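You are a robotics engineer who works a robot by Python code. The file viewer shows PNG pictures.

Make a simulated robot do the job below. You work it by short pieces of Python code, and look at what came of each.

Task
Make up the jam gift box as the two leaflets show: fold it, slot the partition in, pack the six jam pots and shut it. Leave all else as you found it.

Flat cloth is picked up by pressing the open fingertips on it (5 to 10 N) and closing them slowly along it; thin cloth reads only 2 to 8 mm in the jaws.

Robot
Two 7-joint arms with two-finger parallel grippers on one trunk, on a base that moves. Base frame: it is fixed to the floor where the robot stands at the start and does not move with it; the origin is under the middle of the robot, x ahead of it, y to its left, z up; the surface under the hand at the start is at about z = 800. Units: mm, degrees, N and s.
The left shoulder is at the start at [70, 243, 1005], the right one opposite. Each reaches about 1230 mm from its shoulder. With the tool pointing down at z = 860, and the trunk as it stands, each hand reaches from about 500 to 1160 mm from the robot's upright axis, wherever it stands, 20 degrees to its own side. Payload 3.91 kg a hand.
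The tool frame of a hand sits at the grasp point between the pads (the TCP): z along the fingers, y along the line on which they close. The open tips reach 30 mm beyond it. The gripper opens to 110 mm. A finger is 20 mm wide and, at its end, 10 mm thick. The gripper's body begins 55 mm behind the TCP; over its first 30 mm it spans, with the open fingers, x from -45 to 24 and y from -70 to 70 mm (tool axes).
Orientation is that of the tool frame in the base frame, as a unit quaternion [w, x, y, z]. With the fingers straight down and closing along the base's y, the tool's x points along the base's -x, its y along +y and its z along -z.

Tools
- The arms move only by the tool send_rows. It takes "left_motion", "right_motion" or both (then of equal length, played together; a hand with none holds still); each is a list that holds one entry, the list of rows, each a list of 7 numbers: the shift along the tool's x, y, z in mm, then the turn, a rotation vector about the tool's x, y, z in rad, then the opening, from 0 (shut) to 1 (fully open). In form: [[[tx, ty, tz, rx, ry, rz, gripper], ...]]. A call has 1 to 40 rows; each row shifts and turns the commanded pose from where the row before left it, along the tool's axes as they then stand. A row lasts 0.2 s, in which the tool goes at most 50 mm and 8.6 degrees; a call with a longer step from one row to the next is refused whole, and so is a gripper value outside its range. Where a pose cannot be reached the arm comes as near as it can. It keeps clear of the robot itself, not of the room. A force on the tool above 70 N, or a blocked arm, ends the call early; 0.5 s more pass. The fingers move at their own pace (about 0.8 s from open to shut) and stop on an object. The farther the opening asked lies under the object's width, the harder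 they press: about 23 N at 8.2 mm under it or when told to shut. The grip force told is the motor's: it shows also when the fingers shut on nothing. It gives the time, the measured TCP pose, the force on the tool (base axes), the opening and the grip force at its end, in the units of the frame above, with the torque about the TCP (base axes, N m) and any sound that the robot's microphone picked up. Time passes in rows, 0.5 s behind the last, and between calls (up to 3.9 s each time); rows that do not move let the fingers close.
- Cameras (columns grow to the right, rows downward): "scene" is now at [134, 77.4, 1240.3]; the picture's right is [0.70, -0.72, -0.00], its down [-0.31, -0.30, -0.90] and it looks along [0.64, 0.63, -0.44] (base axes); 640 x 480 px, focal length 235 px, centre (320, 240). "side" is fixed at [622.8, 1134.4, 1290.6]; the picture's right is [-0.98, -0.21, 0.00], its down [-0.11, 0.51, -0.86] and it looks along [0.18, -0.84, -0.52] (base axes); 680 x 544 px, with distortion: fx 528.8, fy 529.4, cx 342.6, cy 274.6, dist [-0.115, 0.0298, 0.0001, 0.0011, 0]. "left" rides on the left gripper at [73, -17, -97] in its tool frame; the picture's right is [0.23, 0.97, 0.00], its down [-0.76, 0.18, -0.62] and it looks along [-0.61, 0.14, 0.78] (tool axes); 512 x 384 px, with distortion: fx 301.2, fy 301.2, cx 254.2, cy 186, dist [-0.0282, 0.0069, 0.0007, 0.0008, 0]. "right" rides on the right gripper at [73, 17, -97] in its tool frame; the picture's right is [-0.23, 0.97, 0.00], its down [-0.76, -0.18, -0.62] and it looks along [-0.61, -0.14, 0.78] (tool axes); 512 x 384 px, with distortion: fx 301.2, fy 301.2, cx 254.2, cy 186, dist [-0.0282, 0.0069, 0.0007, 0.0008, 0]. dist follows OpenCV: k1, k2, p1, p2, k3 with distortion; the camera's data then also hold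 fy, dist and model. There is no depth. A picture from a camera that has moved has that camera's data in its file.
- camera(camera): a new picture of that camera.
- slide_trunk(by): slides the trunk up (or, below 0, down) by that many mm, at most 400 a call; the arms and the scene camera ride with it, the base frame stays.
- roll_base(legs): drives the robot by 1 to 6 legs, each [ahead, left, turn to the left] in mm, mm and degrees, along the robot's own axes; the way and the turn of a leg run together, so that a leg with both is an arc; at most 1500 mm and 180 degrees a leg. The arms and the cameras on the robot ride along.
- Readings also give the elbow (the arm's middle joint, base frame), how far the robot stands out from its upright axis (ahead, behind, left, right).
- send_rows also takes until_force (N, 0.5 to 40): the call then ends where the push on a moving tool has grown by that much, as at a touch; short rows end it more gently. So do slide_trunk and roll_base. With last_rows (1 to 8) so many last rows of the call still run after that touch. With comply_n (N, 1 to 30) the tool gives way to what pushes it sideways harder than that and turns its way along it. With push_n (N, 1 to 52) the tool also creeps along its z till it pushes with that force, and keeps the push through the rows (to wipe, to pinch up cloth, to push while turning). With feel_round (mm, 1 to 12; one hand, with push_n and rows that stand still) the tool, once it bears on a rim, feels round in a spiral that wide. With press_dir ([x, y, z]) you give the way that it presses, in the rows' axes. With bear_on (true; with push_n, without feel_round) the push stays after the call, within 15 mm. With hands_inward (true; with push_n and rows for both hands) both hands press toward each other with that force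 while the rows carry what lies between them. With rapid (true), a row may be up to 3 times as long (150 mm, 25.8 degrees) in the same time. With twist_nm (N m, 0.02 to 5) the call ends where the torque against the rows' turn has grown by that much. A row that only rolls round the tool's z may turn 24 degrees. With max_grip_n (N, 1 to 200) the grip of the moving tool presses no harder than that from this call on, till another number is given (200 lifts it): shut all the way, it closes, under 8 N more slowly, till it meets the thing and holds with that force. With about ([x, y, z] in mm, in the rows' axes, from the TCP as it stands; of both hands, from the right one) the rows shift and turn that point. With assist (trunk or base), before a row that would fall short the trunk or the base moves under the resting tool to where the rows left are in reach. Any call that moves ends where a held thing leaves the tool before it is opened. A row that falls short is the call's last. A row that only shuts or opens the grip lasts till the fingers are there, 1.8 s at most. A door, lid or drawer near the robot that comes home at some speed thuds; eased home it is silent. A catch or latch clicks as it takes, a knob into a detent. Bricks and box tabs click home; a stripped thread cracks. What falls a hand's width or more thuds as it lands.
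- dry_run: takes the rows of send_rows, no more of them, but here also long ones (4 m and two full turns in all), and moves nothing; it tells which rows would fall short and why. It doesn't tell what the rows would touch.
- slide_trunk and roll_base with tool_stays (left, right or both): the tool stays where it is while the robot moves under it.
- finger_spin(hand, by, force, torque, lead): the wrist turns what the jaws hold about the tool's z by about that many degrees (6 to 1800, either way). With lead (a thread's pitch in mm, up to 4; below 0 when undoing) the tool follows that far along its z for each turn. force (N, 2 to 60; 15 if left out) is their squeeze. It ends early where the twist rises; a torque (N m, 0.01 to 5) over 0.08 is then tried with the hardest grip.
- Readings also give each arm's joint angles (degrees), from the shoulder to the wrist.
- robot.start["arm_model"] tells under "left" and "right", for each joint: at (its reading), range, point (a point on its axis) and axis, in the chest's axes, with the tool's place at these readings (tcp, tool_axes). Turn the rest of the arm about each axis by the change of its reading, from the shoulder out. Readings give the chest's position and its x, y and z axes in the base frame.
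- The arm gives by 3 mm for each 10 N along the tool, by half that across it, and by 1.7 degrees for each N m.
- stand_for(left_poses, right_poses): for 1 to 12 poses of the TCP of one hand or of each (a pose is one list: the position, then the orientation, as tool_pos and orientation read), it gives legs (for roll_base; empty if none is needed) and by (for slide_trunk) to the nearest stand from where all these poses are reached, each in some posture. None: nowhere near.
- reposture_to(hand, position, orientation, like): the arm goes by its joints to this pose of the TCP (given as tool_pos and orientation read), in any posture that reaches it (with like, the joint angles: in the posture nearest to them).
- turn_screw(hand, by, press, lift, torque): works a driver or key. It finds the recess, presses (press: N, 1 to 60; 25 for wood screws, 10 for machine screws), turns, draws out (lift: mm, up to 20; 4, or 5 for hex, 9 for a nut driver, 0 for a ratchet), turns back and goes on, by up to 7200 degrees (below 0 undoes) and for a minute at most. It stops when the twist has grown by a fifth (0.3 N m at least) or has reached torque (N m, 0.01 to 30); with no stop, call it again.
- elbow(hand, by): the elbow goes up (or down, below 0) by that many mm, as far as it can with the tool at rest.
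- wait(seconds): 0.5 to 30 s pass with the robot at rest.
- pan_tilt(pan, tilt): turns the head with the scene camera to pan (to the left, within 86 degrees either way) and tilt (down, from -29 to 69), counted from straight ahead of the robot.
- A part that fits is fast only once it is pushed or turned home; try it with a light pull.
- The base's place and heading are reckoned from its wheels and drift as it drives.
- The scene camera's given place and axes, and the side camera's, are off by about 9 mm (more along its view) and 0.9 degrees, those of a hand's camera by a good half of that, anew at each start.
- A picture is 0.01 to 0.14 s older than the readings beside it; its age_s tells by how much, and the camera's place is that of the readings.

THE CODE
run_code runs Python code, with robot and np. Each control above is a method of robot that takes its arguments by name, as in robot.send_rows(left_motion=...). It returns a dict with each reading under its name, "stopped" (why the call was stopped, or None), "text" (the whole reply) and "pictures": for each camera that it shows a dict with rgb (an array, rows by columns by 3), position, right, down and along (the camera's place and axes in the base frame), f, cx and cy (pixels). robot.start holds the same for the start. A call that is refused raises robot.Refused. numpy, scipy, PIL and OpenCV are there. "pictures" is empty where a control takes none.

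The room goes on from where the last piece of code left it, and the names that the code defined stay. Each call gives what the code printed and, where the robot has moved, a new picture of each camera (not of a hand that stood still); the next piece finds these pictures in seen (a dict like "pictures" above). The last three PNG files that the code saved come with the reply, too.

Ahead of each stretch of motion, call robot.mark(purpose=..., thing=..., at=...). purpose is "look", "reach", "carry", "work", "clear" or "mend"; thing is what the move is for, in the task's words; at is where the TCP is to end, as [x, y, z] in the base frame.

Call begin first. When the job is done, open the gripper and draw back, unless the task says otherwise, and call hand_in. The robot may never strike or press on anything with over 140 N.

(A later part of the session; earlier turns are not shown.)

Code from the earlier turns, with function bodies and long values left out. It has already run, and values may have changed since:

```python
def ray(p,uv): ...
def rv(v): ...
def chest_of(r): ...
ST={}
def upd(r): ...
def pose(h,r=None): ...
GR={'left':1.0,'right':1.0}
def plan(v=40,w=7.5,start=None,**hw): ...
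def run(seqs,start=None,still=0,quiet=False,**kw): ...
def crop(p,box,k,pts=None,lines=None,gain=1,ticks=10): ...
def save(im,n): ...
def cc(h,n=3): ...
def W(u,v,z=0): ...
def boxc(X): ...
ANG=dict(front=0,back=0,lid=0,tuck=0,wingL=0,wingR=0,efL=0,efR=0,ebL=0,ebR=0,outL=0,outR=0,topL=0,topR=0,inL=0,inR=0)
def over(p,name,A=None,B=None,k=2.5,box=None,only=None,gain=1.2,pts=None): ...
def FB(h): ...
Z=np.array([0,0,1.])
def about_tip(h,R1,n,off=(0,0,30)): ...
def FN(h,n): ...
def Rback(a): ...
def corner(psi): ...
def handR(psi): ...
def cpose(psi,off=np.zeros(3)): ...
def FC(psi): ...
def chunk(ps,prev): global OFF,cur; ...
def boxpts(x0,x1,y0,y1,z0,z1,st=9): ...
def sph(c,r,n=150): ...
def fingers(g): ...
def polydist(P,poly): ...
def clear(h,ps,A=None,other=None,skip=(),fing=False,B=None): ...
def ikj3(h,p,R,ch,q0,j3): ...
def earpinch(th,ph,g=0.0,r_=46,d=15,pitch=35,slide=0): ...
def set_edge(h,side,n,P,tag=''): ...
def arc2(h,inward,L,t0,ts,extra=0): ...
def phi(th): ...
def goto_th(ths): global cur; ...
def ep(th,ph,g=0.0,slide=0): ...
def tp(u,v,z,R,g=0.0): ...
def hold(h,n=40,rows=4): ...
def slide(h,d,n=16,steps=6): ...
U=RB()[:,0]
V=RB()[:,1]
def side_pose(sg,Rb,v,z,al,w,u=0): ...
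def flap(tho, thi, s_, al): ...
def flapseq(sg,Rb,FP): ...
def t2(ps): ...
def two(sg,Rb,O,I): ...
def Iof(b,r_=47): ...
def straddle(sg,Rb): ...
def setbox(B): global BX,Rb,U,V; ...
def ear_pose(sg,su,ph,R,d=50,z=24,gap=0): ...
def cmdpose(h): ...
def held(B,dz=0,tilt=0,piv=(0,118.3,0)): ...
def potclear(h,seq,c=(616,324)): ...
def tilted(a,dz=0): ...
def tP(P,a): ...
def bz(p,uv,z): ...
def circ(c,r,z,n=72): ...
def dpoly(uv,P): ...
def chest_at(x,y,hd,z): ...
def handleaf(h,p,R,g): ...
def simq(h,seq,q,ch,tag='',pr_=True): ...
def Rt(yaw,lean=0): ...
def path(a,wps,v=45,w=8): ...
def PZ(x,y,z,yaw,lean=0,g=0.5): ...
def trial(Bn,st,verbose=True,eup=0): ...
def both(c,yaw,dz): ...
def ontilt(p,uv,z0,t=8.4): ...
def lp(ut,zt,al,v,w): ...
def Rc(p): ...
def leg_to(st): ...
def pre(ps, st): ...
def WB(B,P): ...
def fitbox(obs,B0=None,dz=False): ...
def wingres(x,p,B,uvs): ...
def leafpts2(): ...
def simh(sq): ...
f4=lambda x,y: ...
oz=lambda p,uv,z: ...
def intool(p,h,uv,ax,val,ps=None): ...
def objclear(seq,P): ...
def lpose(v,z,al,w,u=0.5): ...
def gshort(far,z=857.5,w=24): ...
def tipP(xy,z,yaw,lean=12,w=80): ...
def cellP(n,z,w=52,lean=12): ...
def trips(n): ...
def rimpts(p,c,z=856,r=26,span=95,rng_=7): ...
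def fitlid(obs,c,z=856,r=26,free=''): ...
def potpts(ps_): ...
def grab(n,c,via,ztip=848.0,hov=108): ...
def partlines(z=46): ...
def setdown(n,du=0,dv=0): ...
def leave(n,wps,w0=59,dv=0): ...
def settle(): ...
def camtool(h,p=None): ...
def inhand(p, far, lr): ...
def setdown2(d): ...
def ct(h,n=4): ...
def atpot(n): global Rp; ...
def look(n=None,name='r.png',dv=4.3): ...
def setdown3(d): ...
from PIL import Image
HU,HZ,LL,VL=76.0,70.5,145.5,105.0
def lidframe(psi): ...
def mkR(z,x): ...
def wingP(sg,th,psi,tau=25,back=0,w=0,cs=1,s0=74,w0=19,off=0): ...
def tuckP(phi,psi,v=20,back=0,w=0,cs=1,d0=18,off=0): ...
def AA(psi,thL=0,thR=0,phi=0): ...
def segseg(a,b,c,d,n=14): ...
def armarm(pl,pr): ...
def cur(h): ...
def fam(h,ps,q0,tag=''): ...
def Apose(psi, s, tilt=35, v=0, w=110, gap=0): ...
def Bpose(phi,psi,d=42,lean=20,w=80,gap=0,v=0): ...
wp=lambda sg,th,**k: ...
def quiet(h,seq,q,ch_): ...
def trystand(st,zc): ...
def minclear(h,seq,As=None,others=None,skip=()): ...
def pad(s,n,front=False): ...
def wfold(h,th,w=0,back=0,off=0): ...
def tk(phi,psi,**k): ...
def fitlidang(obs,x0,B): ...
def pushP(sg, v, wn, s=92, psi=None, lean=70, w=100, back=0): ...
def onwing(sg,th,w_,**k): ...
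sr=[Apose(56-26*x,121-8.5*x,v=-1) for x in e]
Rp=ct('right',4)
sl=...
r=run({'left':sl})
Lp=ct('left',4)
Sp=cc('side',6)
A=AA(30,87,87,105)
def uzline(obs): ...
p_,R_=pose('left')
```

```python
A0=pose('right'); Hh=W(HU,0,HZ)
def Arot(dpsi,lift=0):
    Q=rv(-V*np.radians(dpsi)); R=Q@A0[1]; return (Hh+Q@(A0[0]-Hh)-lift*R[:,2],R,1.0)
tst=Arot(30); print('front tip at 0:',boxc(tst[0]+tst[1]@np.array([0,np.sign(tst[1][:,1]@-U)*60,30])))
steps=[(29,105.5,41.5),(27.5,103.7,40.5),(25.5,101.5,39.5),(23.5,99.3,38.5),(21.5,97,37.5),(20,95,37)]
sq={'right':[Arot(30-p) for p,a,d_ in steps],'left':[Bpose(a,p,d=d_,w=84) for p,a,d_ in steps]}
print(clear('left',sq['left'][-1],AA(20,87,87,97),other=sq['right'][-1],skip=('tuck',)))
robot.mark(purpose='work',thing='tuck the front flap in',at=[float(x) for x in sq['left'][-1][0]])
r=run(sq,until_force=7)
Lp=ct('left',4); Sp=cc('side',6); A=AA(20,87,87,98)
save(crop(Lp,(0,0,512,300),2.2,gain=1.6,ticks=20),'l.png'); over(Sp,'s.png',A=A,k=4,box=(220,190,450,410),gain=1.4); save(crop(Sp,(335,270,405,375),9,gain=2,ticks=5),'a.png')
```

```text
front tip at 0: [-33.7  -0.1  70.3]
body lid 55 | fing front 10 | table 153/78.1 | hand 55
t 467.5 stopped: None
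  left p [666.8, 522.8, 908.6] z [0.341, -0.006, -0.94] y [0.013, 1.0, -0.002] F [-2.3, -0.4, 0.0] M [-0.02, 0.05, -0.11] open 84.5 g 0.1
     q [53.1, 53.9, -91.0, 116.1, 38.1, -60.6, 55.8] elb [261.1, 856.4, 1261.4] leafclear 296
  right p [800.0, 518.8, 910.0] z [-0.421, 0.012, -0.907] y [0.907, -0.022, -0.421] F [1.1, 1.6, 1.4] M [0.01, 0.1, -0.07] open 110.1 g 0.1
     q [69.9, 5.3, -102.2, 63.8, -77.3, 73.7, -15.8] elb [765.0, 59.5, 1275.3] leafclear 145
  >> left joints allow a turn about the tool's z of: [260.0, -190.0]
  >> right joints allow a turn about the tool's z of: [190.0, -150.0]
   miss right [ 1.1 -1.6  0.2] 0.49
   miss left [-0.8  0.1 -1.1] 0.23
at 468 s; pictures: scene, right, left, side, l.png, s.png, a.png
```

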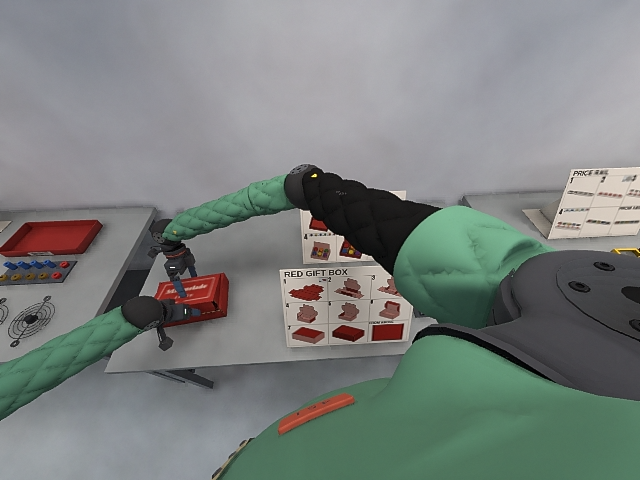

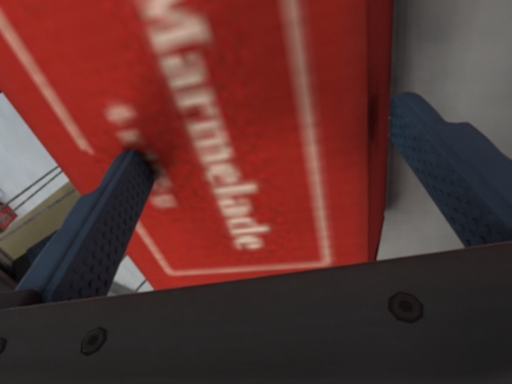

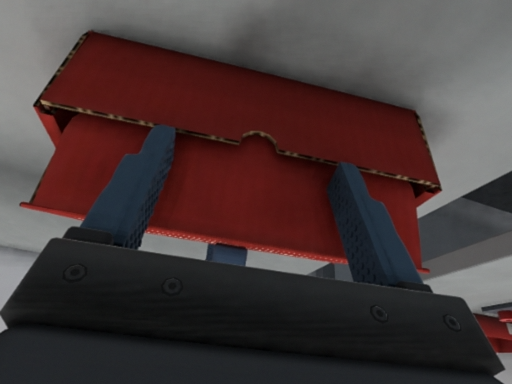

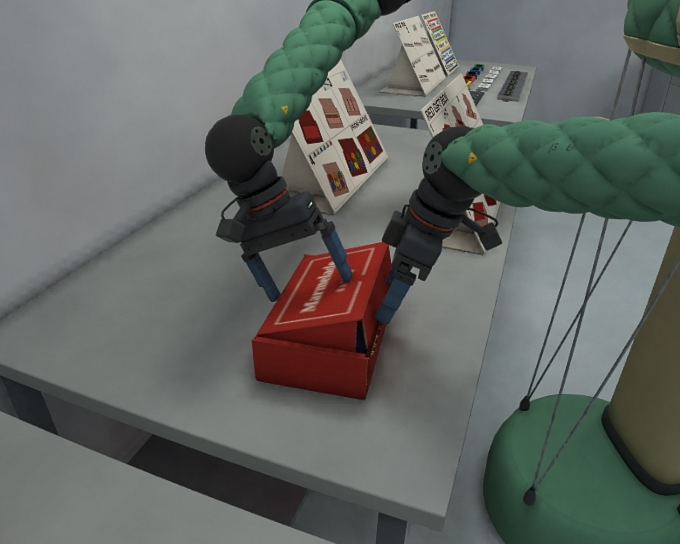

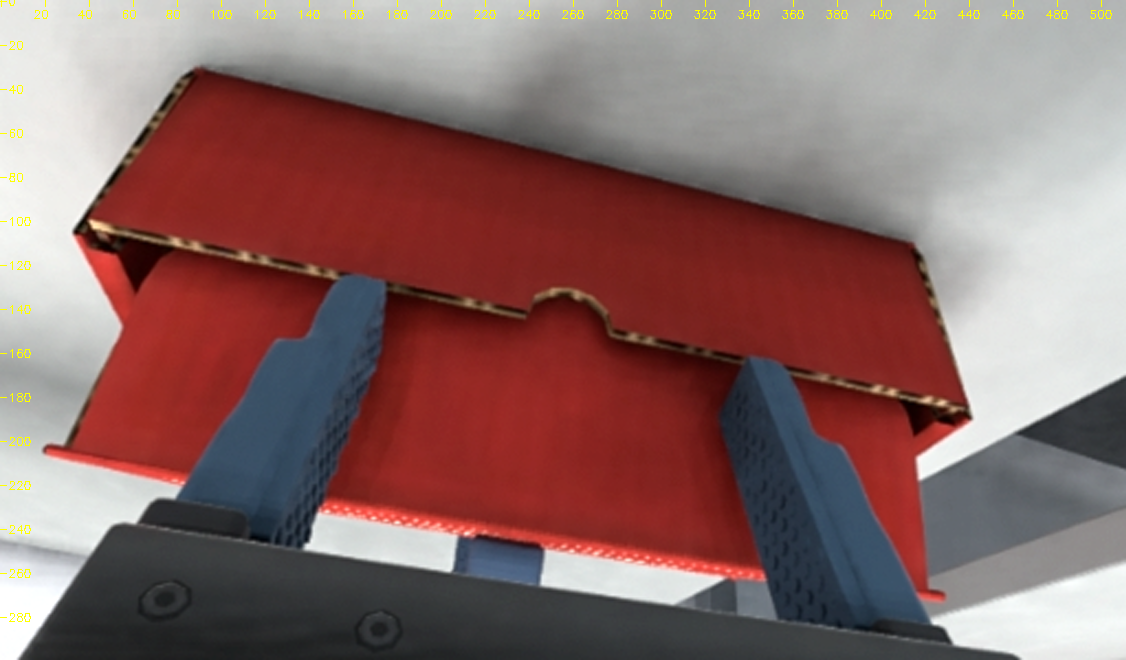

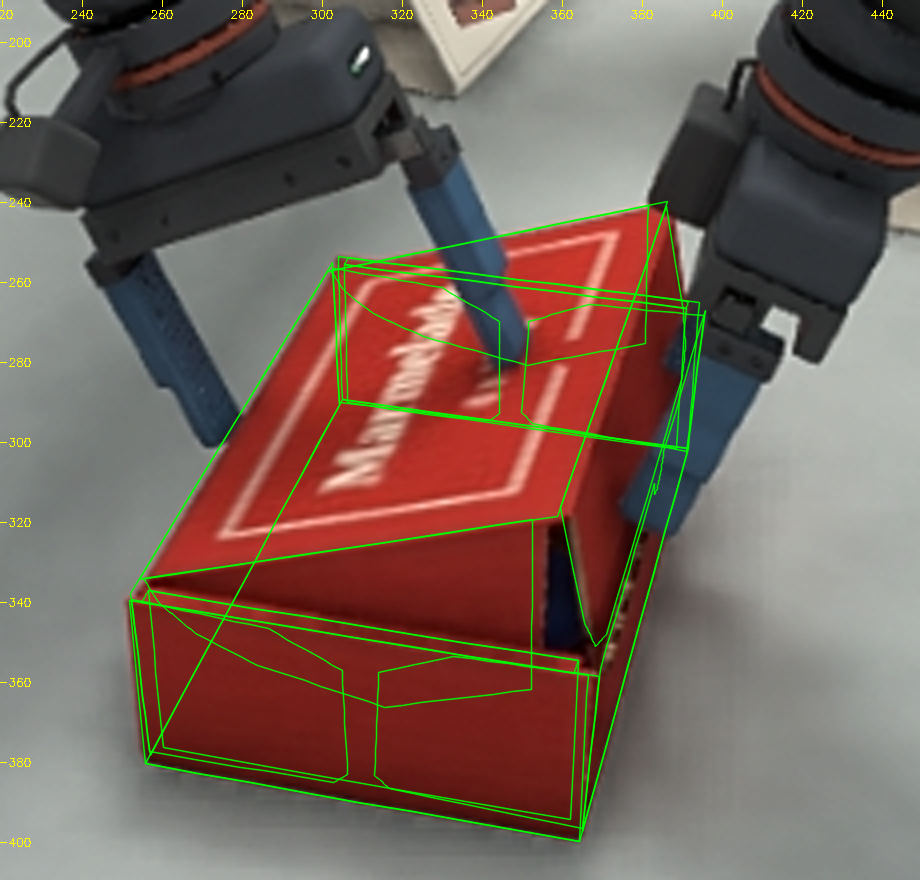

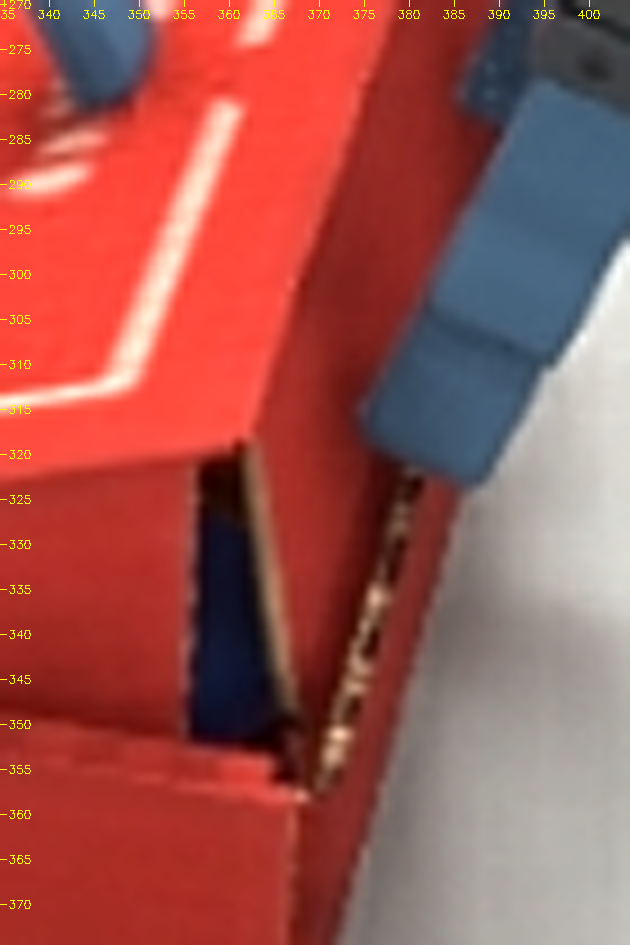

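```python
p_,R_=pose('left'); ch=chest_of(ST)
sl=path(cur('left'),[(p_-U*18+Z*8,R_,GR['left']),(p_-U*75+Z*85,R_,GR['left'])],v=36); simh({'left':sl})
robot.mark(purpose='clear',thing="lid's front tuck flap",at=[float(x) for x in sl[-1][0]])
r=run({'left':sl},quiet=True); print(r['stopped'])
sr=[Arot(d_) for d_ in (12.5,16,20,24,27,29,30.5)]; simh({'right':sr})
robot.mark(purpose='work',thing='press the box lid shut',at=[float(x) for x in sr[-1][0]])
r=run({'right':sr},until_force=14); print(r.get('heard'))
p_,R_=pose('right'); print('front tip',boxc(p_+R_@np.array([0,np.sign(R_[:,1]@-U)*60,30])))
Lp=ct('left',4); Sp=cc('side',6); A=AA(0,87,87,90)
save(crop(Lp,(60,0,460,240),2.8,gain=1.6,ticks=20),'l.png'); save(crop(Sp,(235,235,415,410),5,gain=1.6,ticks=10),'s.png')
```

```text
left            n=6 q [55, 62, -90, 129, 40, -65, 58] elb [210, 888, 1306] arm 300 hand 269 lim 15 err 0.0
None
 right            n=7 q [74, 4, -111, 72, -95, 64, 1] elb [777, 73, 1306] arm 142 hand 310 lim 27 err 0.0
t 470.8 stopped: None
  left p [594.7, 523.9, 992.4] z [0.343, -0.003, -0.939] y [0.008, 1.0, -0.001] F [0.1, -0.1, 0.2] M [-0.02, -0.01, 0.01] open 84.5 g 0.1
     q [54.6, 62.2, -89.9, 129.9, 38.9, -66.0, 58.4] elb [205.4, 884.6, 1302.6] leafclear 337
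  right p [787.7, 520.8, 893.3] z [-0.076, 0.001, -0.997] y [0.997, -0.018, -0.076] F [-1.5, 1.5, 3.0] M [0.06, 0.17, -0.07] open 110.1 g 0.0
     q [74.3, 4.9, -111.1, 73.8, -95.6, 64.2, 1.5] elb [776.4, 66.2, 1309.6] leafclear 150
  >> right joints allow a turn about the tool's z of: [170.0, -170.0]
   miss right [ 0.3  0.2 -1.4] 0.14
None
front tip [-33.4   0.1  68. ]
at 471 s; pictures: scene, right, left, side, l.png, s.png
```

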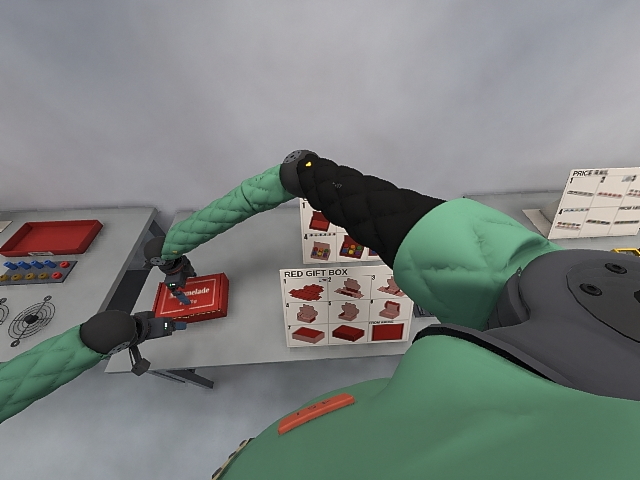

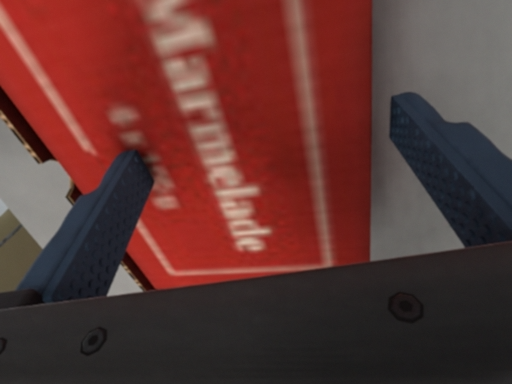

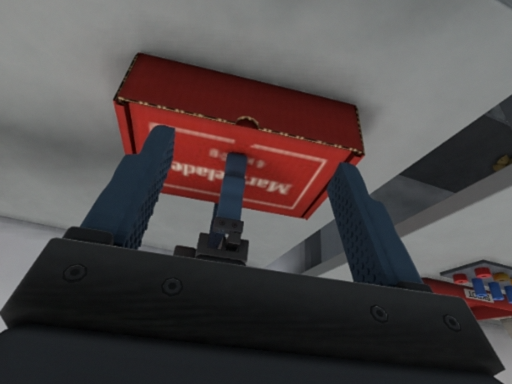

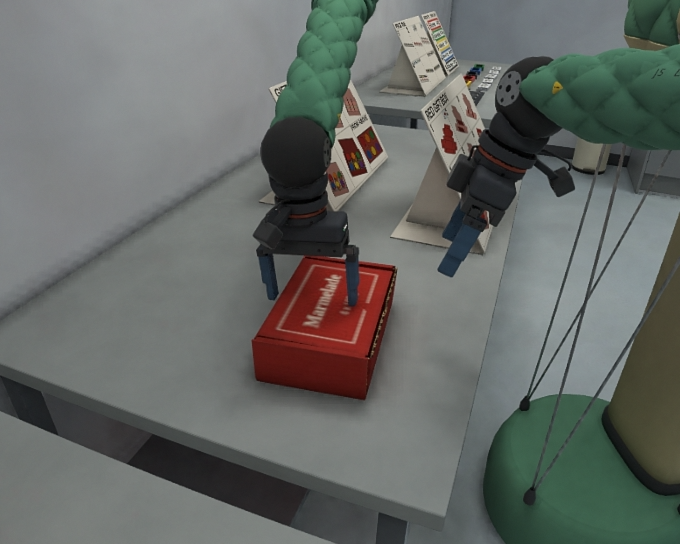

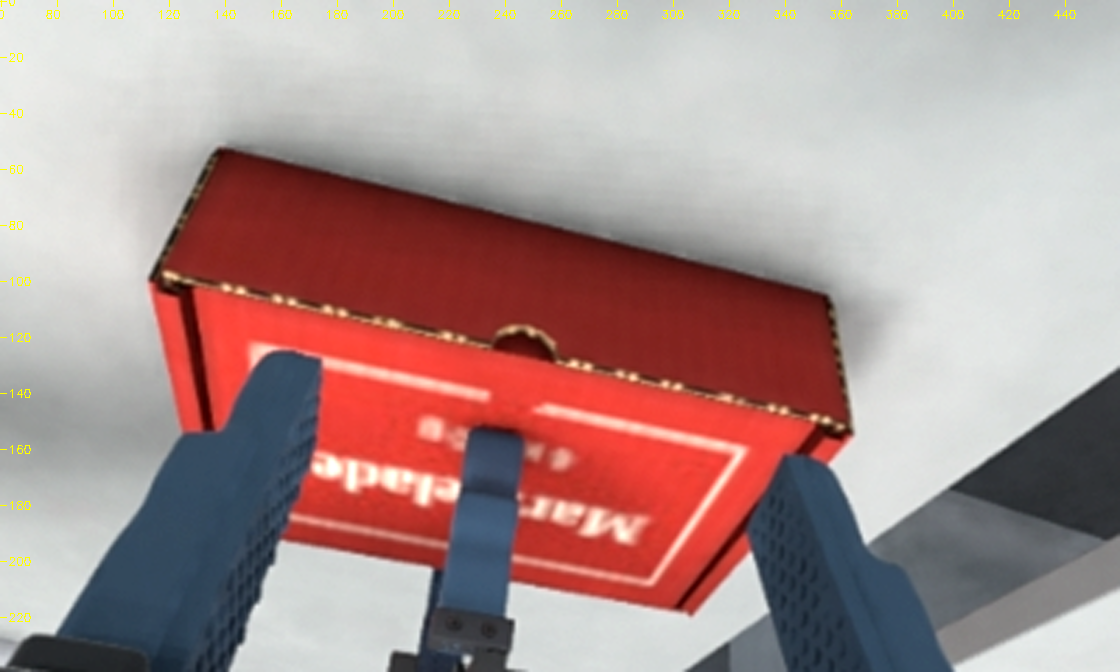

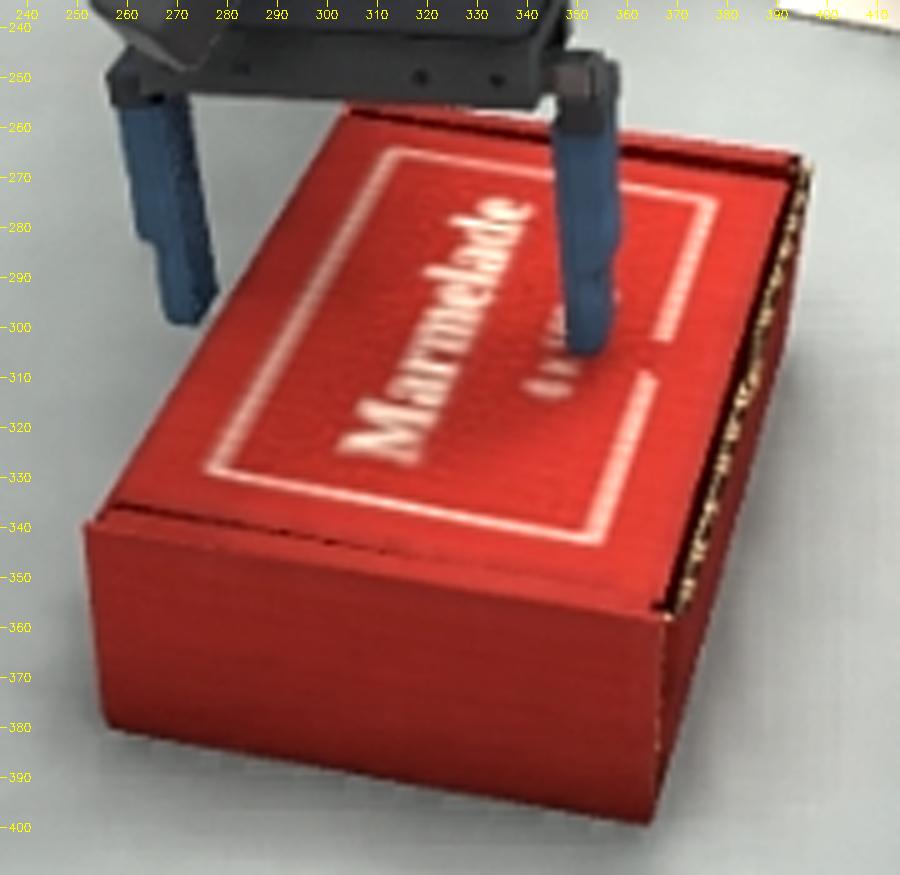

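```python
p_,R_=pose('right')
robot.mark(purpose='clear',thing='box lid',at=[float(x) for x in p_+Z*130+U*10])
r=run({'right':[(p_+Z*6+U*0.5,R_,1.0),(p_+Z*20+U*2,R_,1.0)]})
Sp=cc('side',6); save(crop(Sp,(235,235,415,410),5,gain=1.6,ticks=10),'s.png')
```

```text
t 471.7 stopped: None
  left p [594.8, 523.9, 992.4] z [0.343, -0.003, -0.939] y [0.008, 1.0, -0.001] F [0.5, -0.6, -0.6] M [-0.02, -0.02, 0.04] open 84.5 g 0.0
     q [54.6, 62.2, -89.9, 129.8, 38.8, -65.9, 58.5] elb [205.4, 884.6, 1302.6] leafclear 338
  right p [790.3, 521.7, 912.9] z [-0.074, -0.002, -0.997] y [0.997, -0.018, -0.073] F [0.2, -0.8, -0.4] M [-0.03, 0.01, -0.01] open 110.1 g 0.0
     q [76.0, 5.2, -111.3, 75.1, -94.5, 64.6, 2.0] elb [780.5, 64.2, 1330.5] leafclear 167
  >> right joints allow a turn about the tool's z of: [170.0, -170.0]
   miss right [ 0.6  0.9 -0.4] 0.23
at 472 s; pictures: scene, right, side, s.png
```

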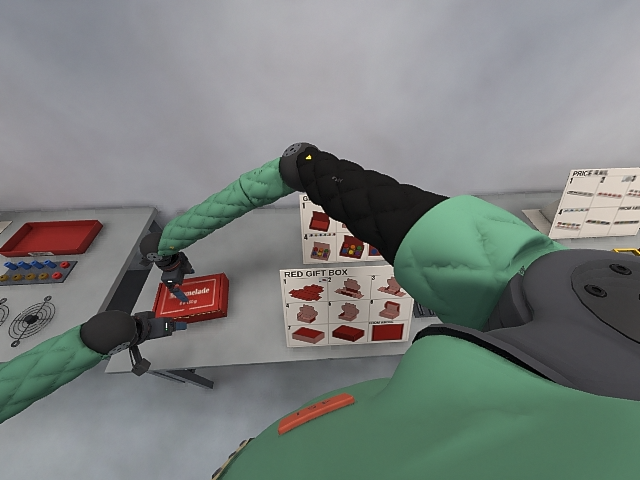

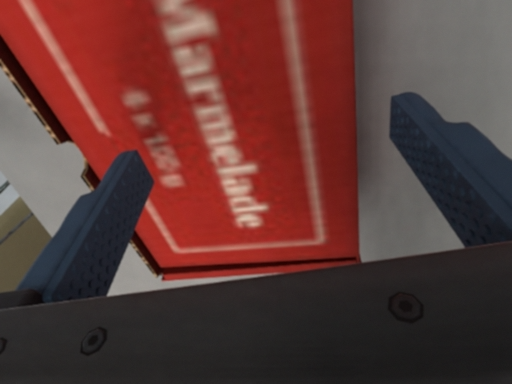

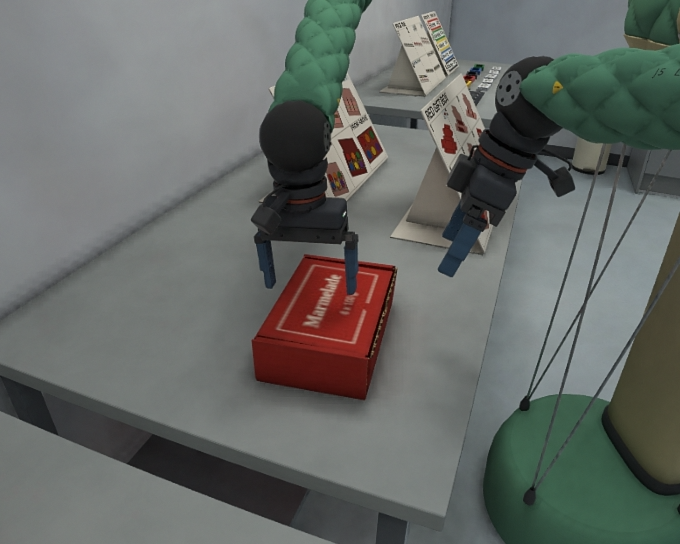

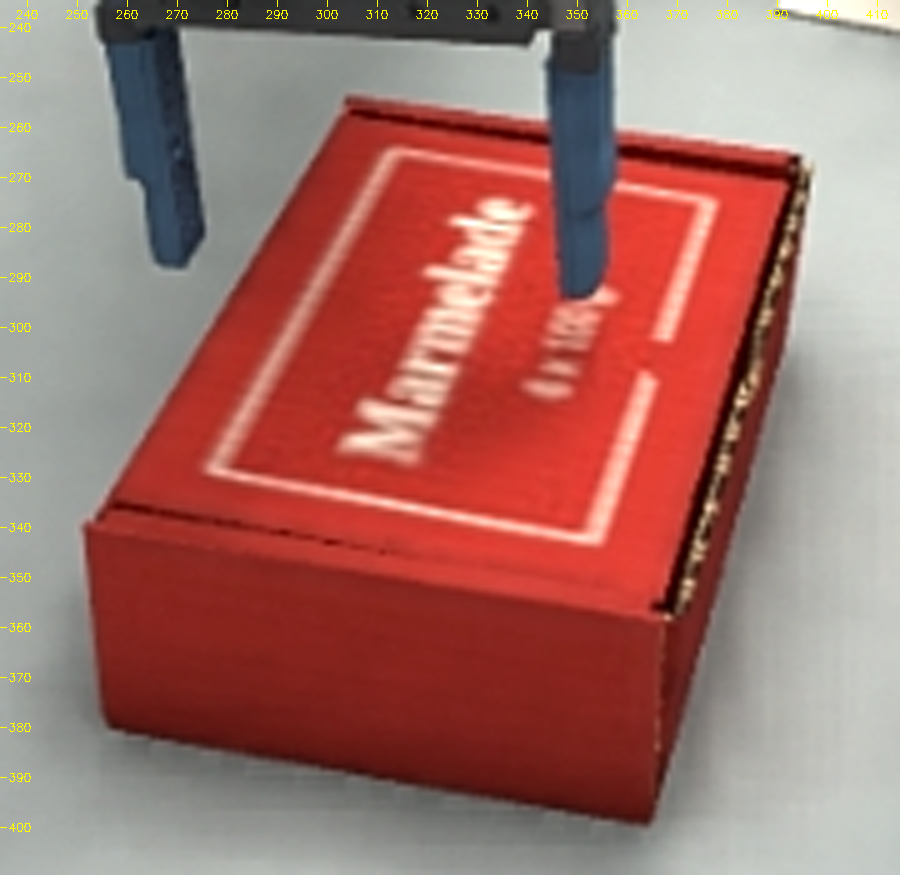

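```python
ch=chest_of(ST); p_,R_=pose('right'); pl_,Rl_=pose('left')
sq=plan(v=42,right=[(p_+Z*60,R_,1.0),(p_+Z*170-V*40,R_,1.0)],left=[(pl_+Z*70+V*60,Rl_,1.0)]); simh(sq); minclear('right',sq['right'],AA(0,87,87,90),sq['left'])
robot.mark(purpose='clear',thing='jam gift box',at=[float(x) for x in sq['right'][-1][0]])
r=run(sq); S1=cc('side',6)
r=upd(robot.wait(seconds=5)); Sp=cc('side',6); Rp=ct('right',4); Cp=cc('scene',4)
d=np.abs(Sp['rgb'][245:405,245:405].astype(float)/Sp['rgb'][245:405,245:405].mean()-S1['rgb'][245:405,245:405].astype(float)/S1['rgb'][245:405,245:405].mean()); print('change',d.mean(),d.max())
save(crop(Sp,(235,235,415,410),5,gain=1.6,ticks=10),'s.png'); save(crop(Cp,(90,170,480,390),3,gain=1.1,ticks=0),'sc.png')
print('lid front corners',bz(Sp,(365.5,354.5),69),bz(Sp,(391.5,270.5),69))
```

```text
right            n=8 q [86, 12, -107, 89, -89, 72, 6] elb [818, 6, 1427] arm 168 hand 289 lim 28 err 0.0
 left            n=8 q [60, 69, -87, 131, 49, -64, 50] elb [168, 908, 1360] arm 340 hand 285 lim 13 err 0.0
  right: body (101.4, 'back', 0) fing (17.7, 'back', 0) table 87 hands 105
t 473.9 stopped: None
  left p [593.7, 584.1, 1064.6] z [0.343, -0.005, -0.939] y [0.009, 1.0, -0.003] F [-0.4, -0.1, -0.4] M [0.0, 0.0, -0.01] open 110.0 g 0.0
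     q [59.2, 69.7, -85.9, 131.9, 49.0, -65.3, 50.5] elb [157.0, 903.7, 1357.9] leafclear 414
  right p [789.0, 481.7, 1083.5] z [-0.074, -0.002, -0.997] y [0.997, -0.018, -0.073] F [0.9, 0.5, 0.0] M [0.01, 0.0, -0.01] open 110.1 g 0.0
     q [86.4, 13.1, -106.2, 90.9, -90.0, 72.4, 6.9] elb [813.9, -1.6, 1429.0] leafclear 267
  >> left joints allow a turn about the tool's z of: [230.0, -130.0]
  >> right joints allow a turn about the tool's z of: [170.0, -170.0]
   miss right [-0.7 -0.   0.6] 0.0
   miss left [-2.   0.2  2.2] 0.11
change 0.005083406156358803 0.03846412841924951
lid front corners [-71.5 107.4  69. ] [ -72.3 -102.8   69. ]
at 479 s; pictures: scene, right, left, side, s.png, sc.png
```

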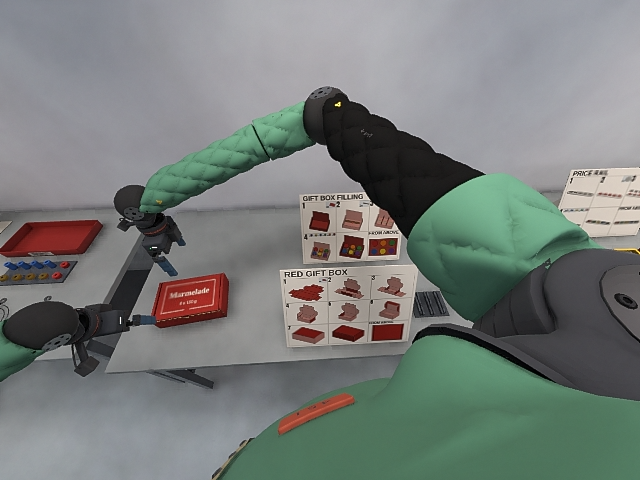

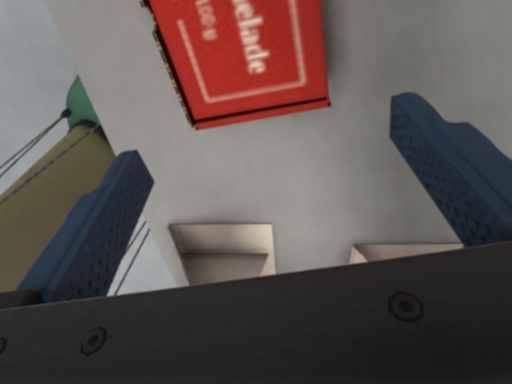

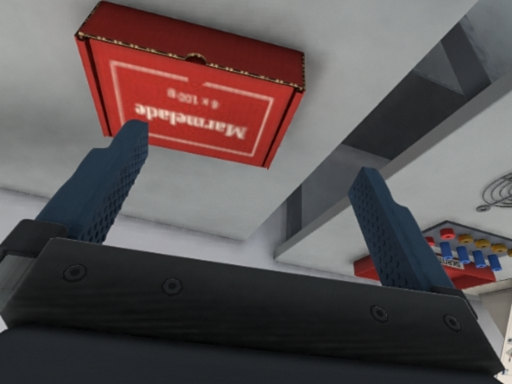

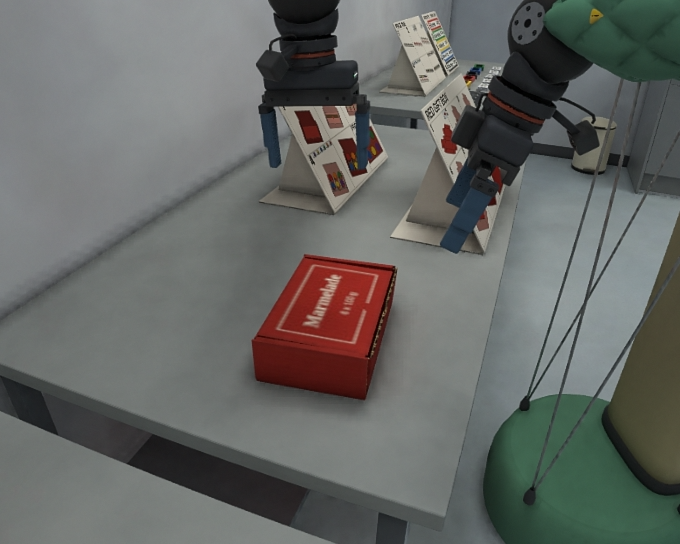

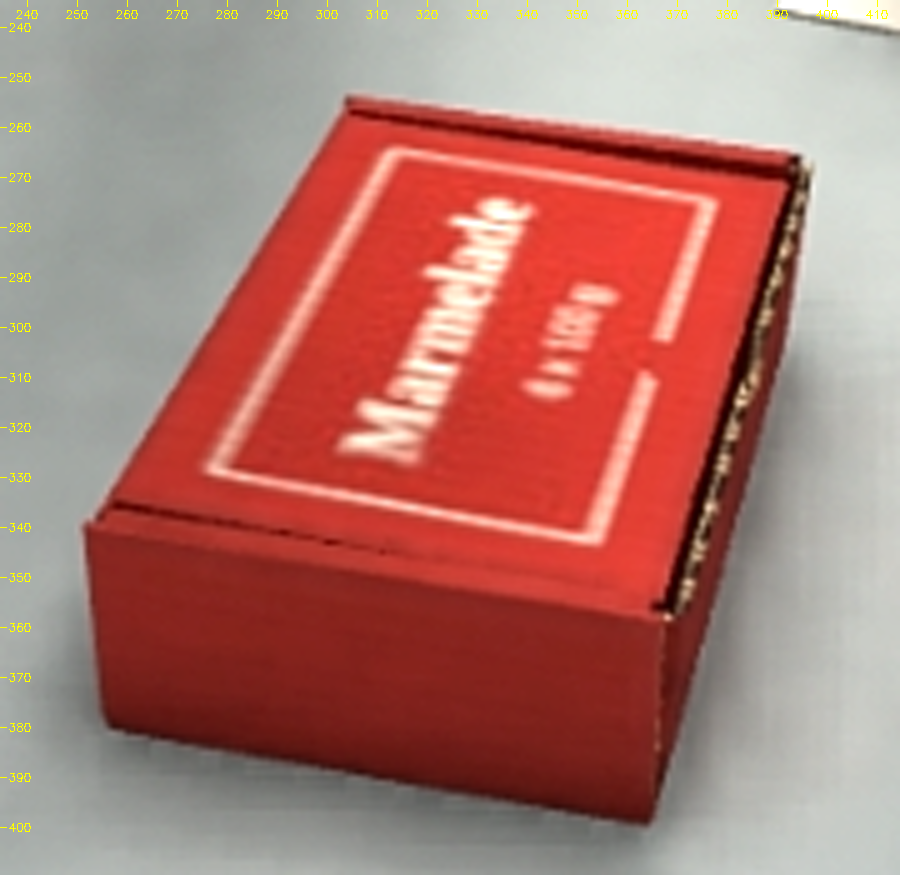

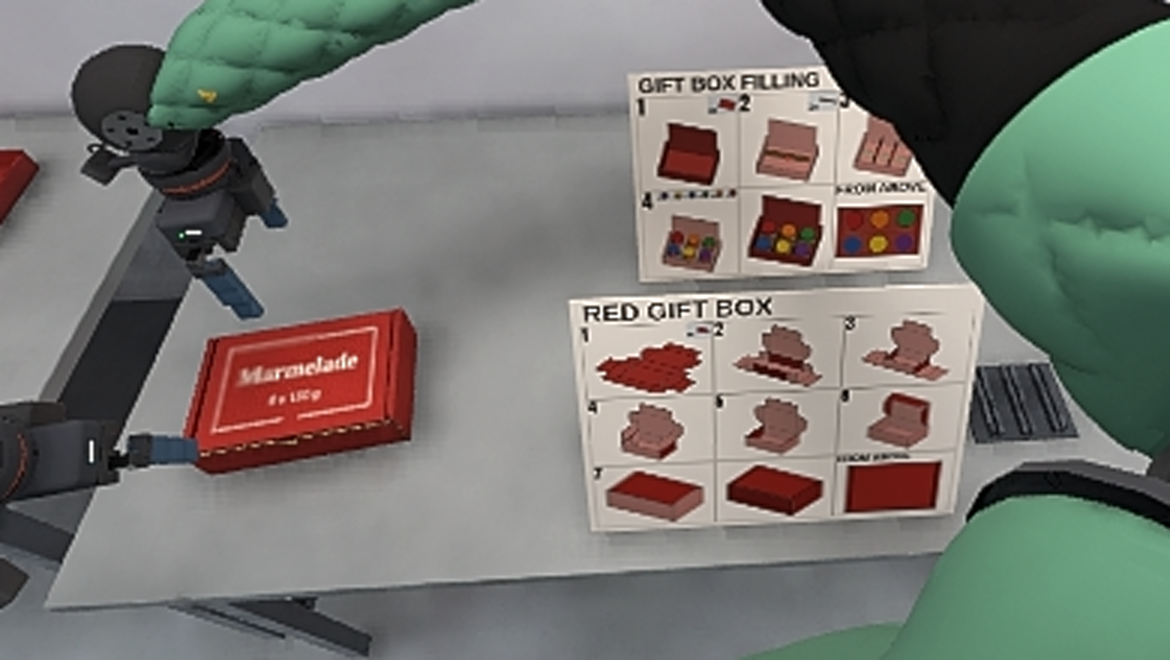

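```python
a=np.array(Image.open('start_side.png').convert('RGB')); b=Sp['rgb']
save(np.vstack([crop({'rgb':a},(230,0,600,270),2.4,gain=1.2,ticks=20),crop({'rgb':b},(230,0,600,270),2.4,gain=1.2,ticks=20)]),'a.png')
```

```text
at 479 s; pictures: a.png
```

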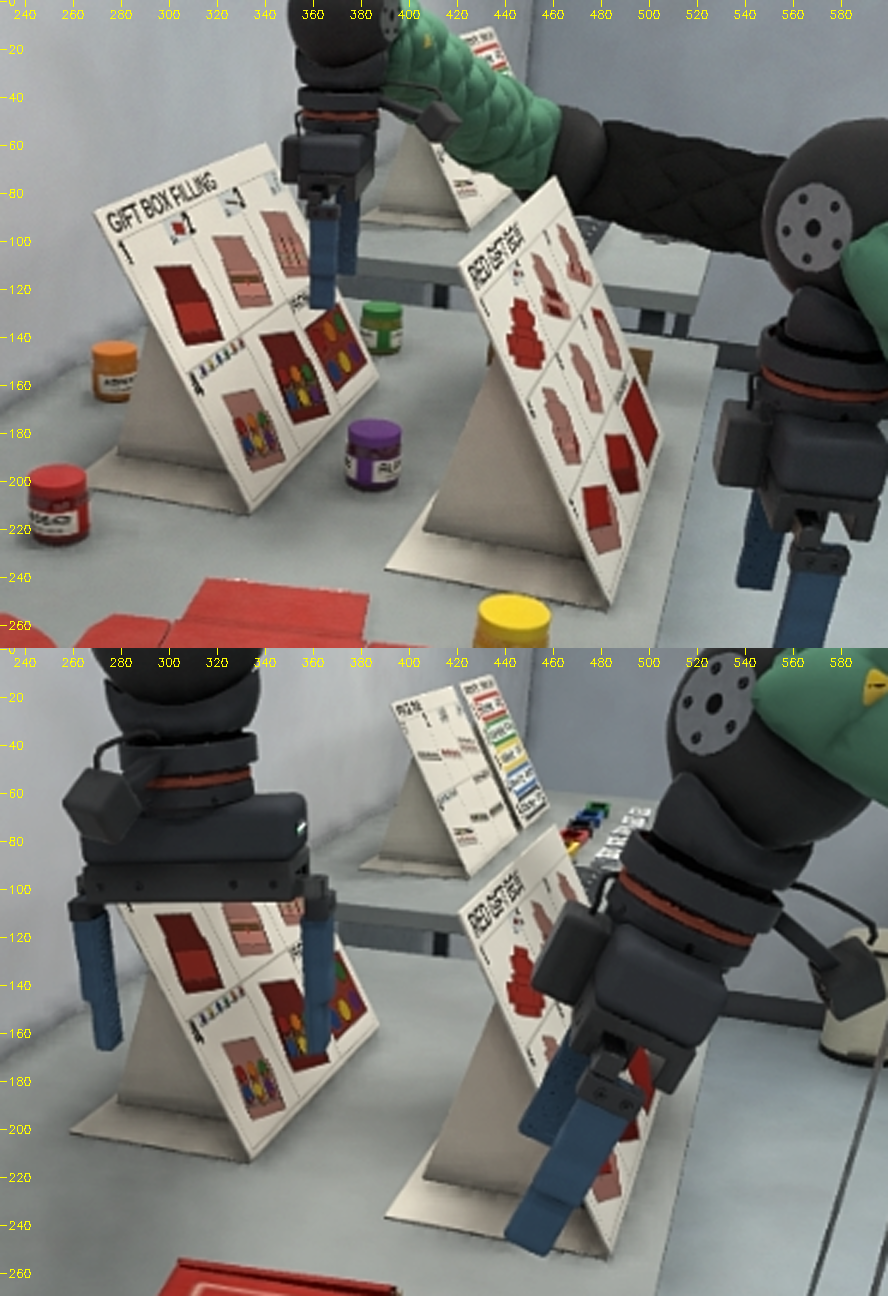

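Request:
hand_in()

```text
Handed in.
```

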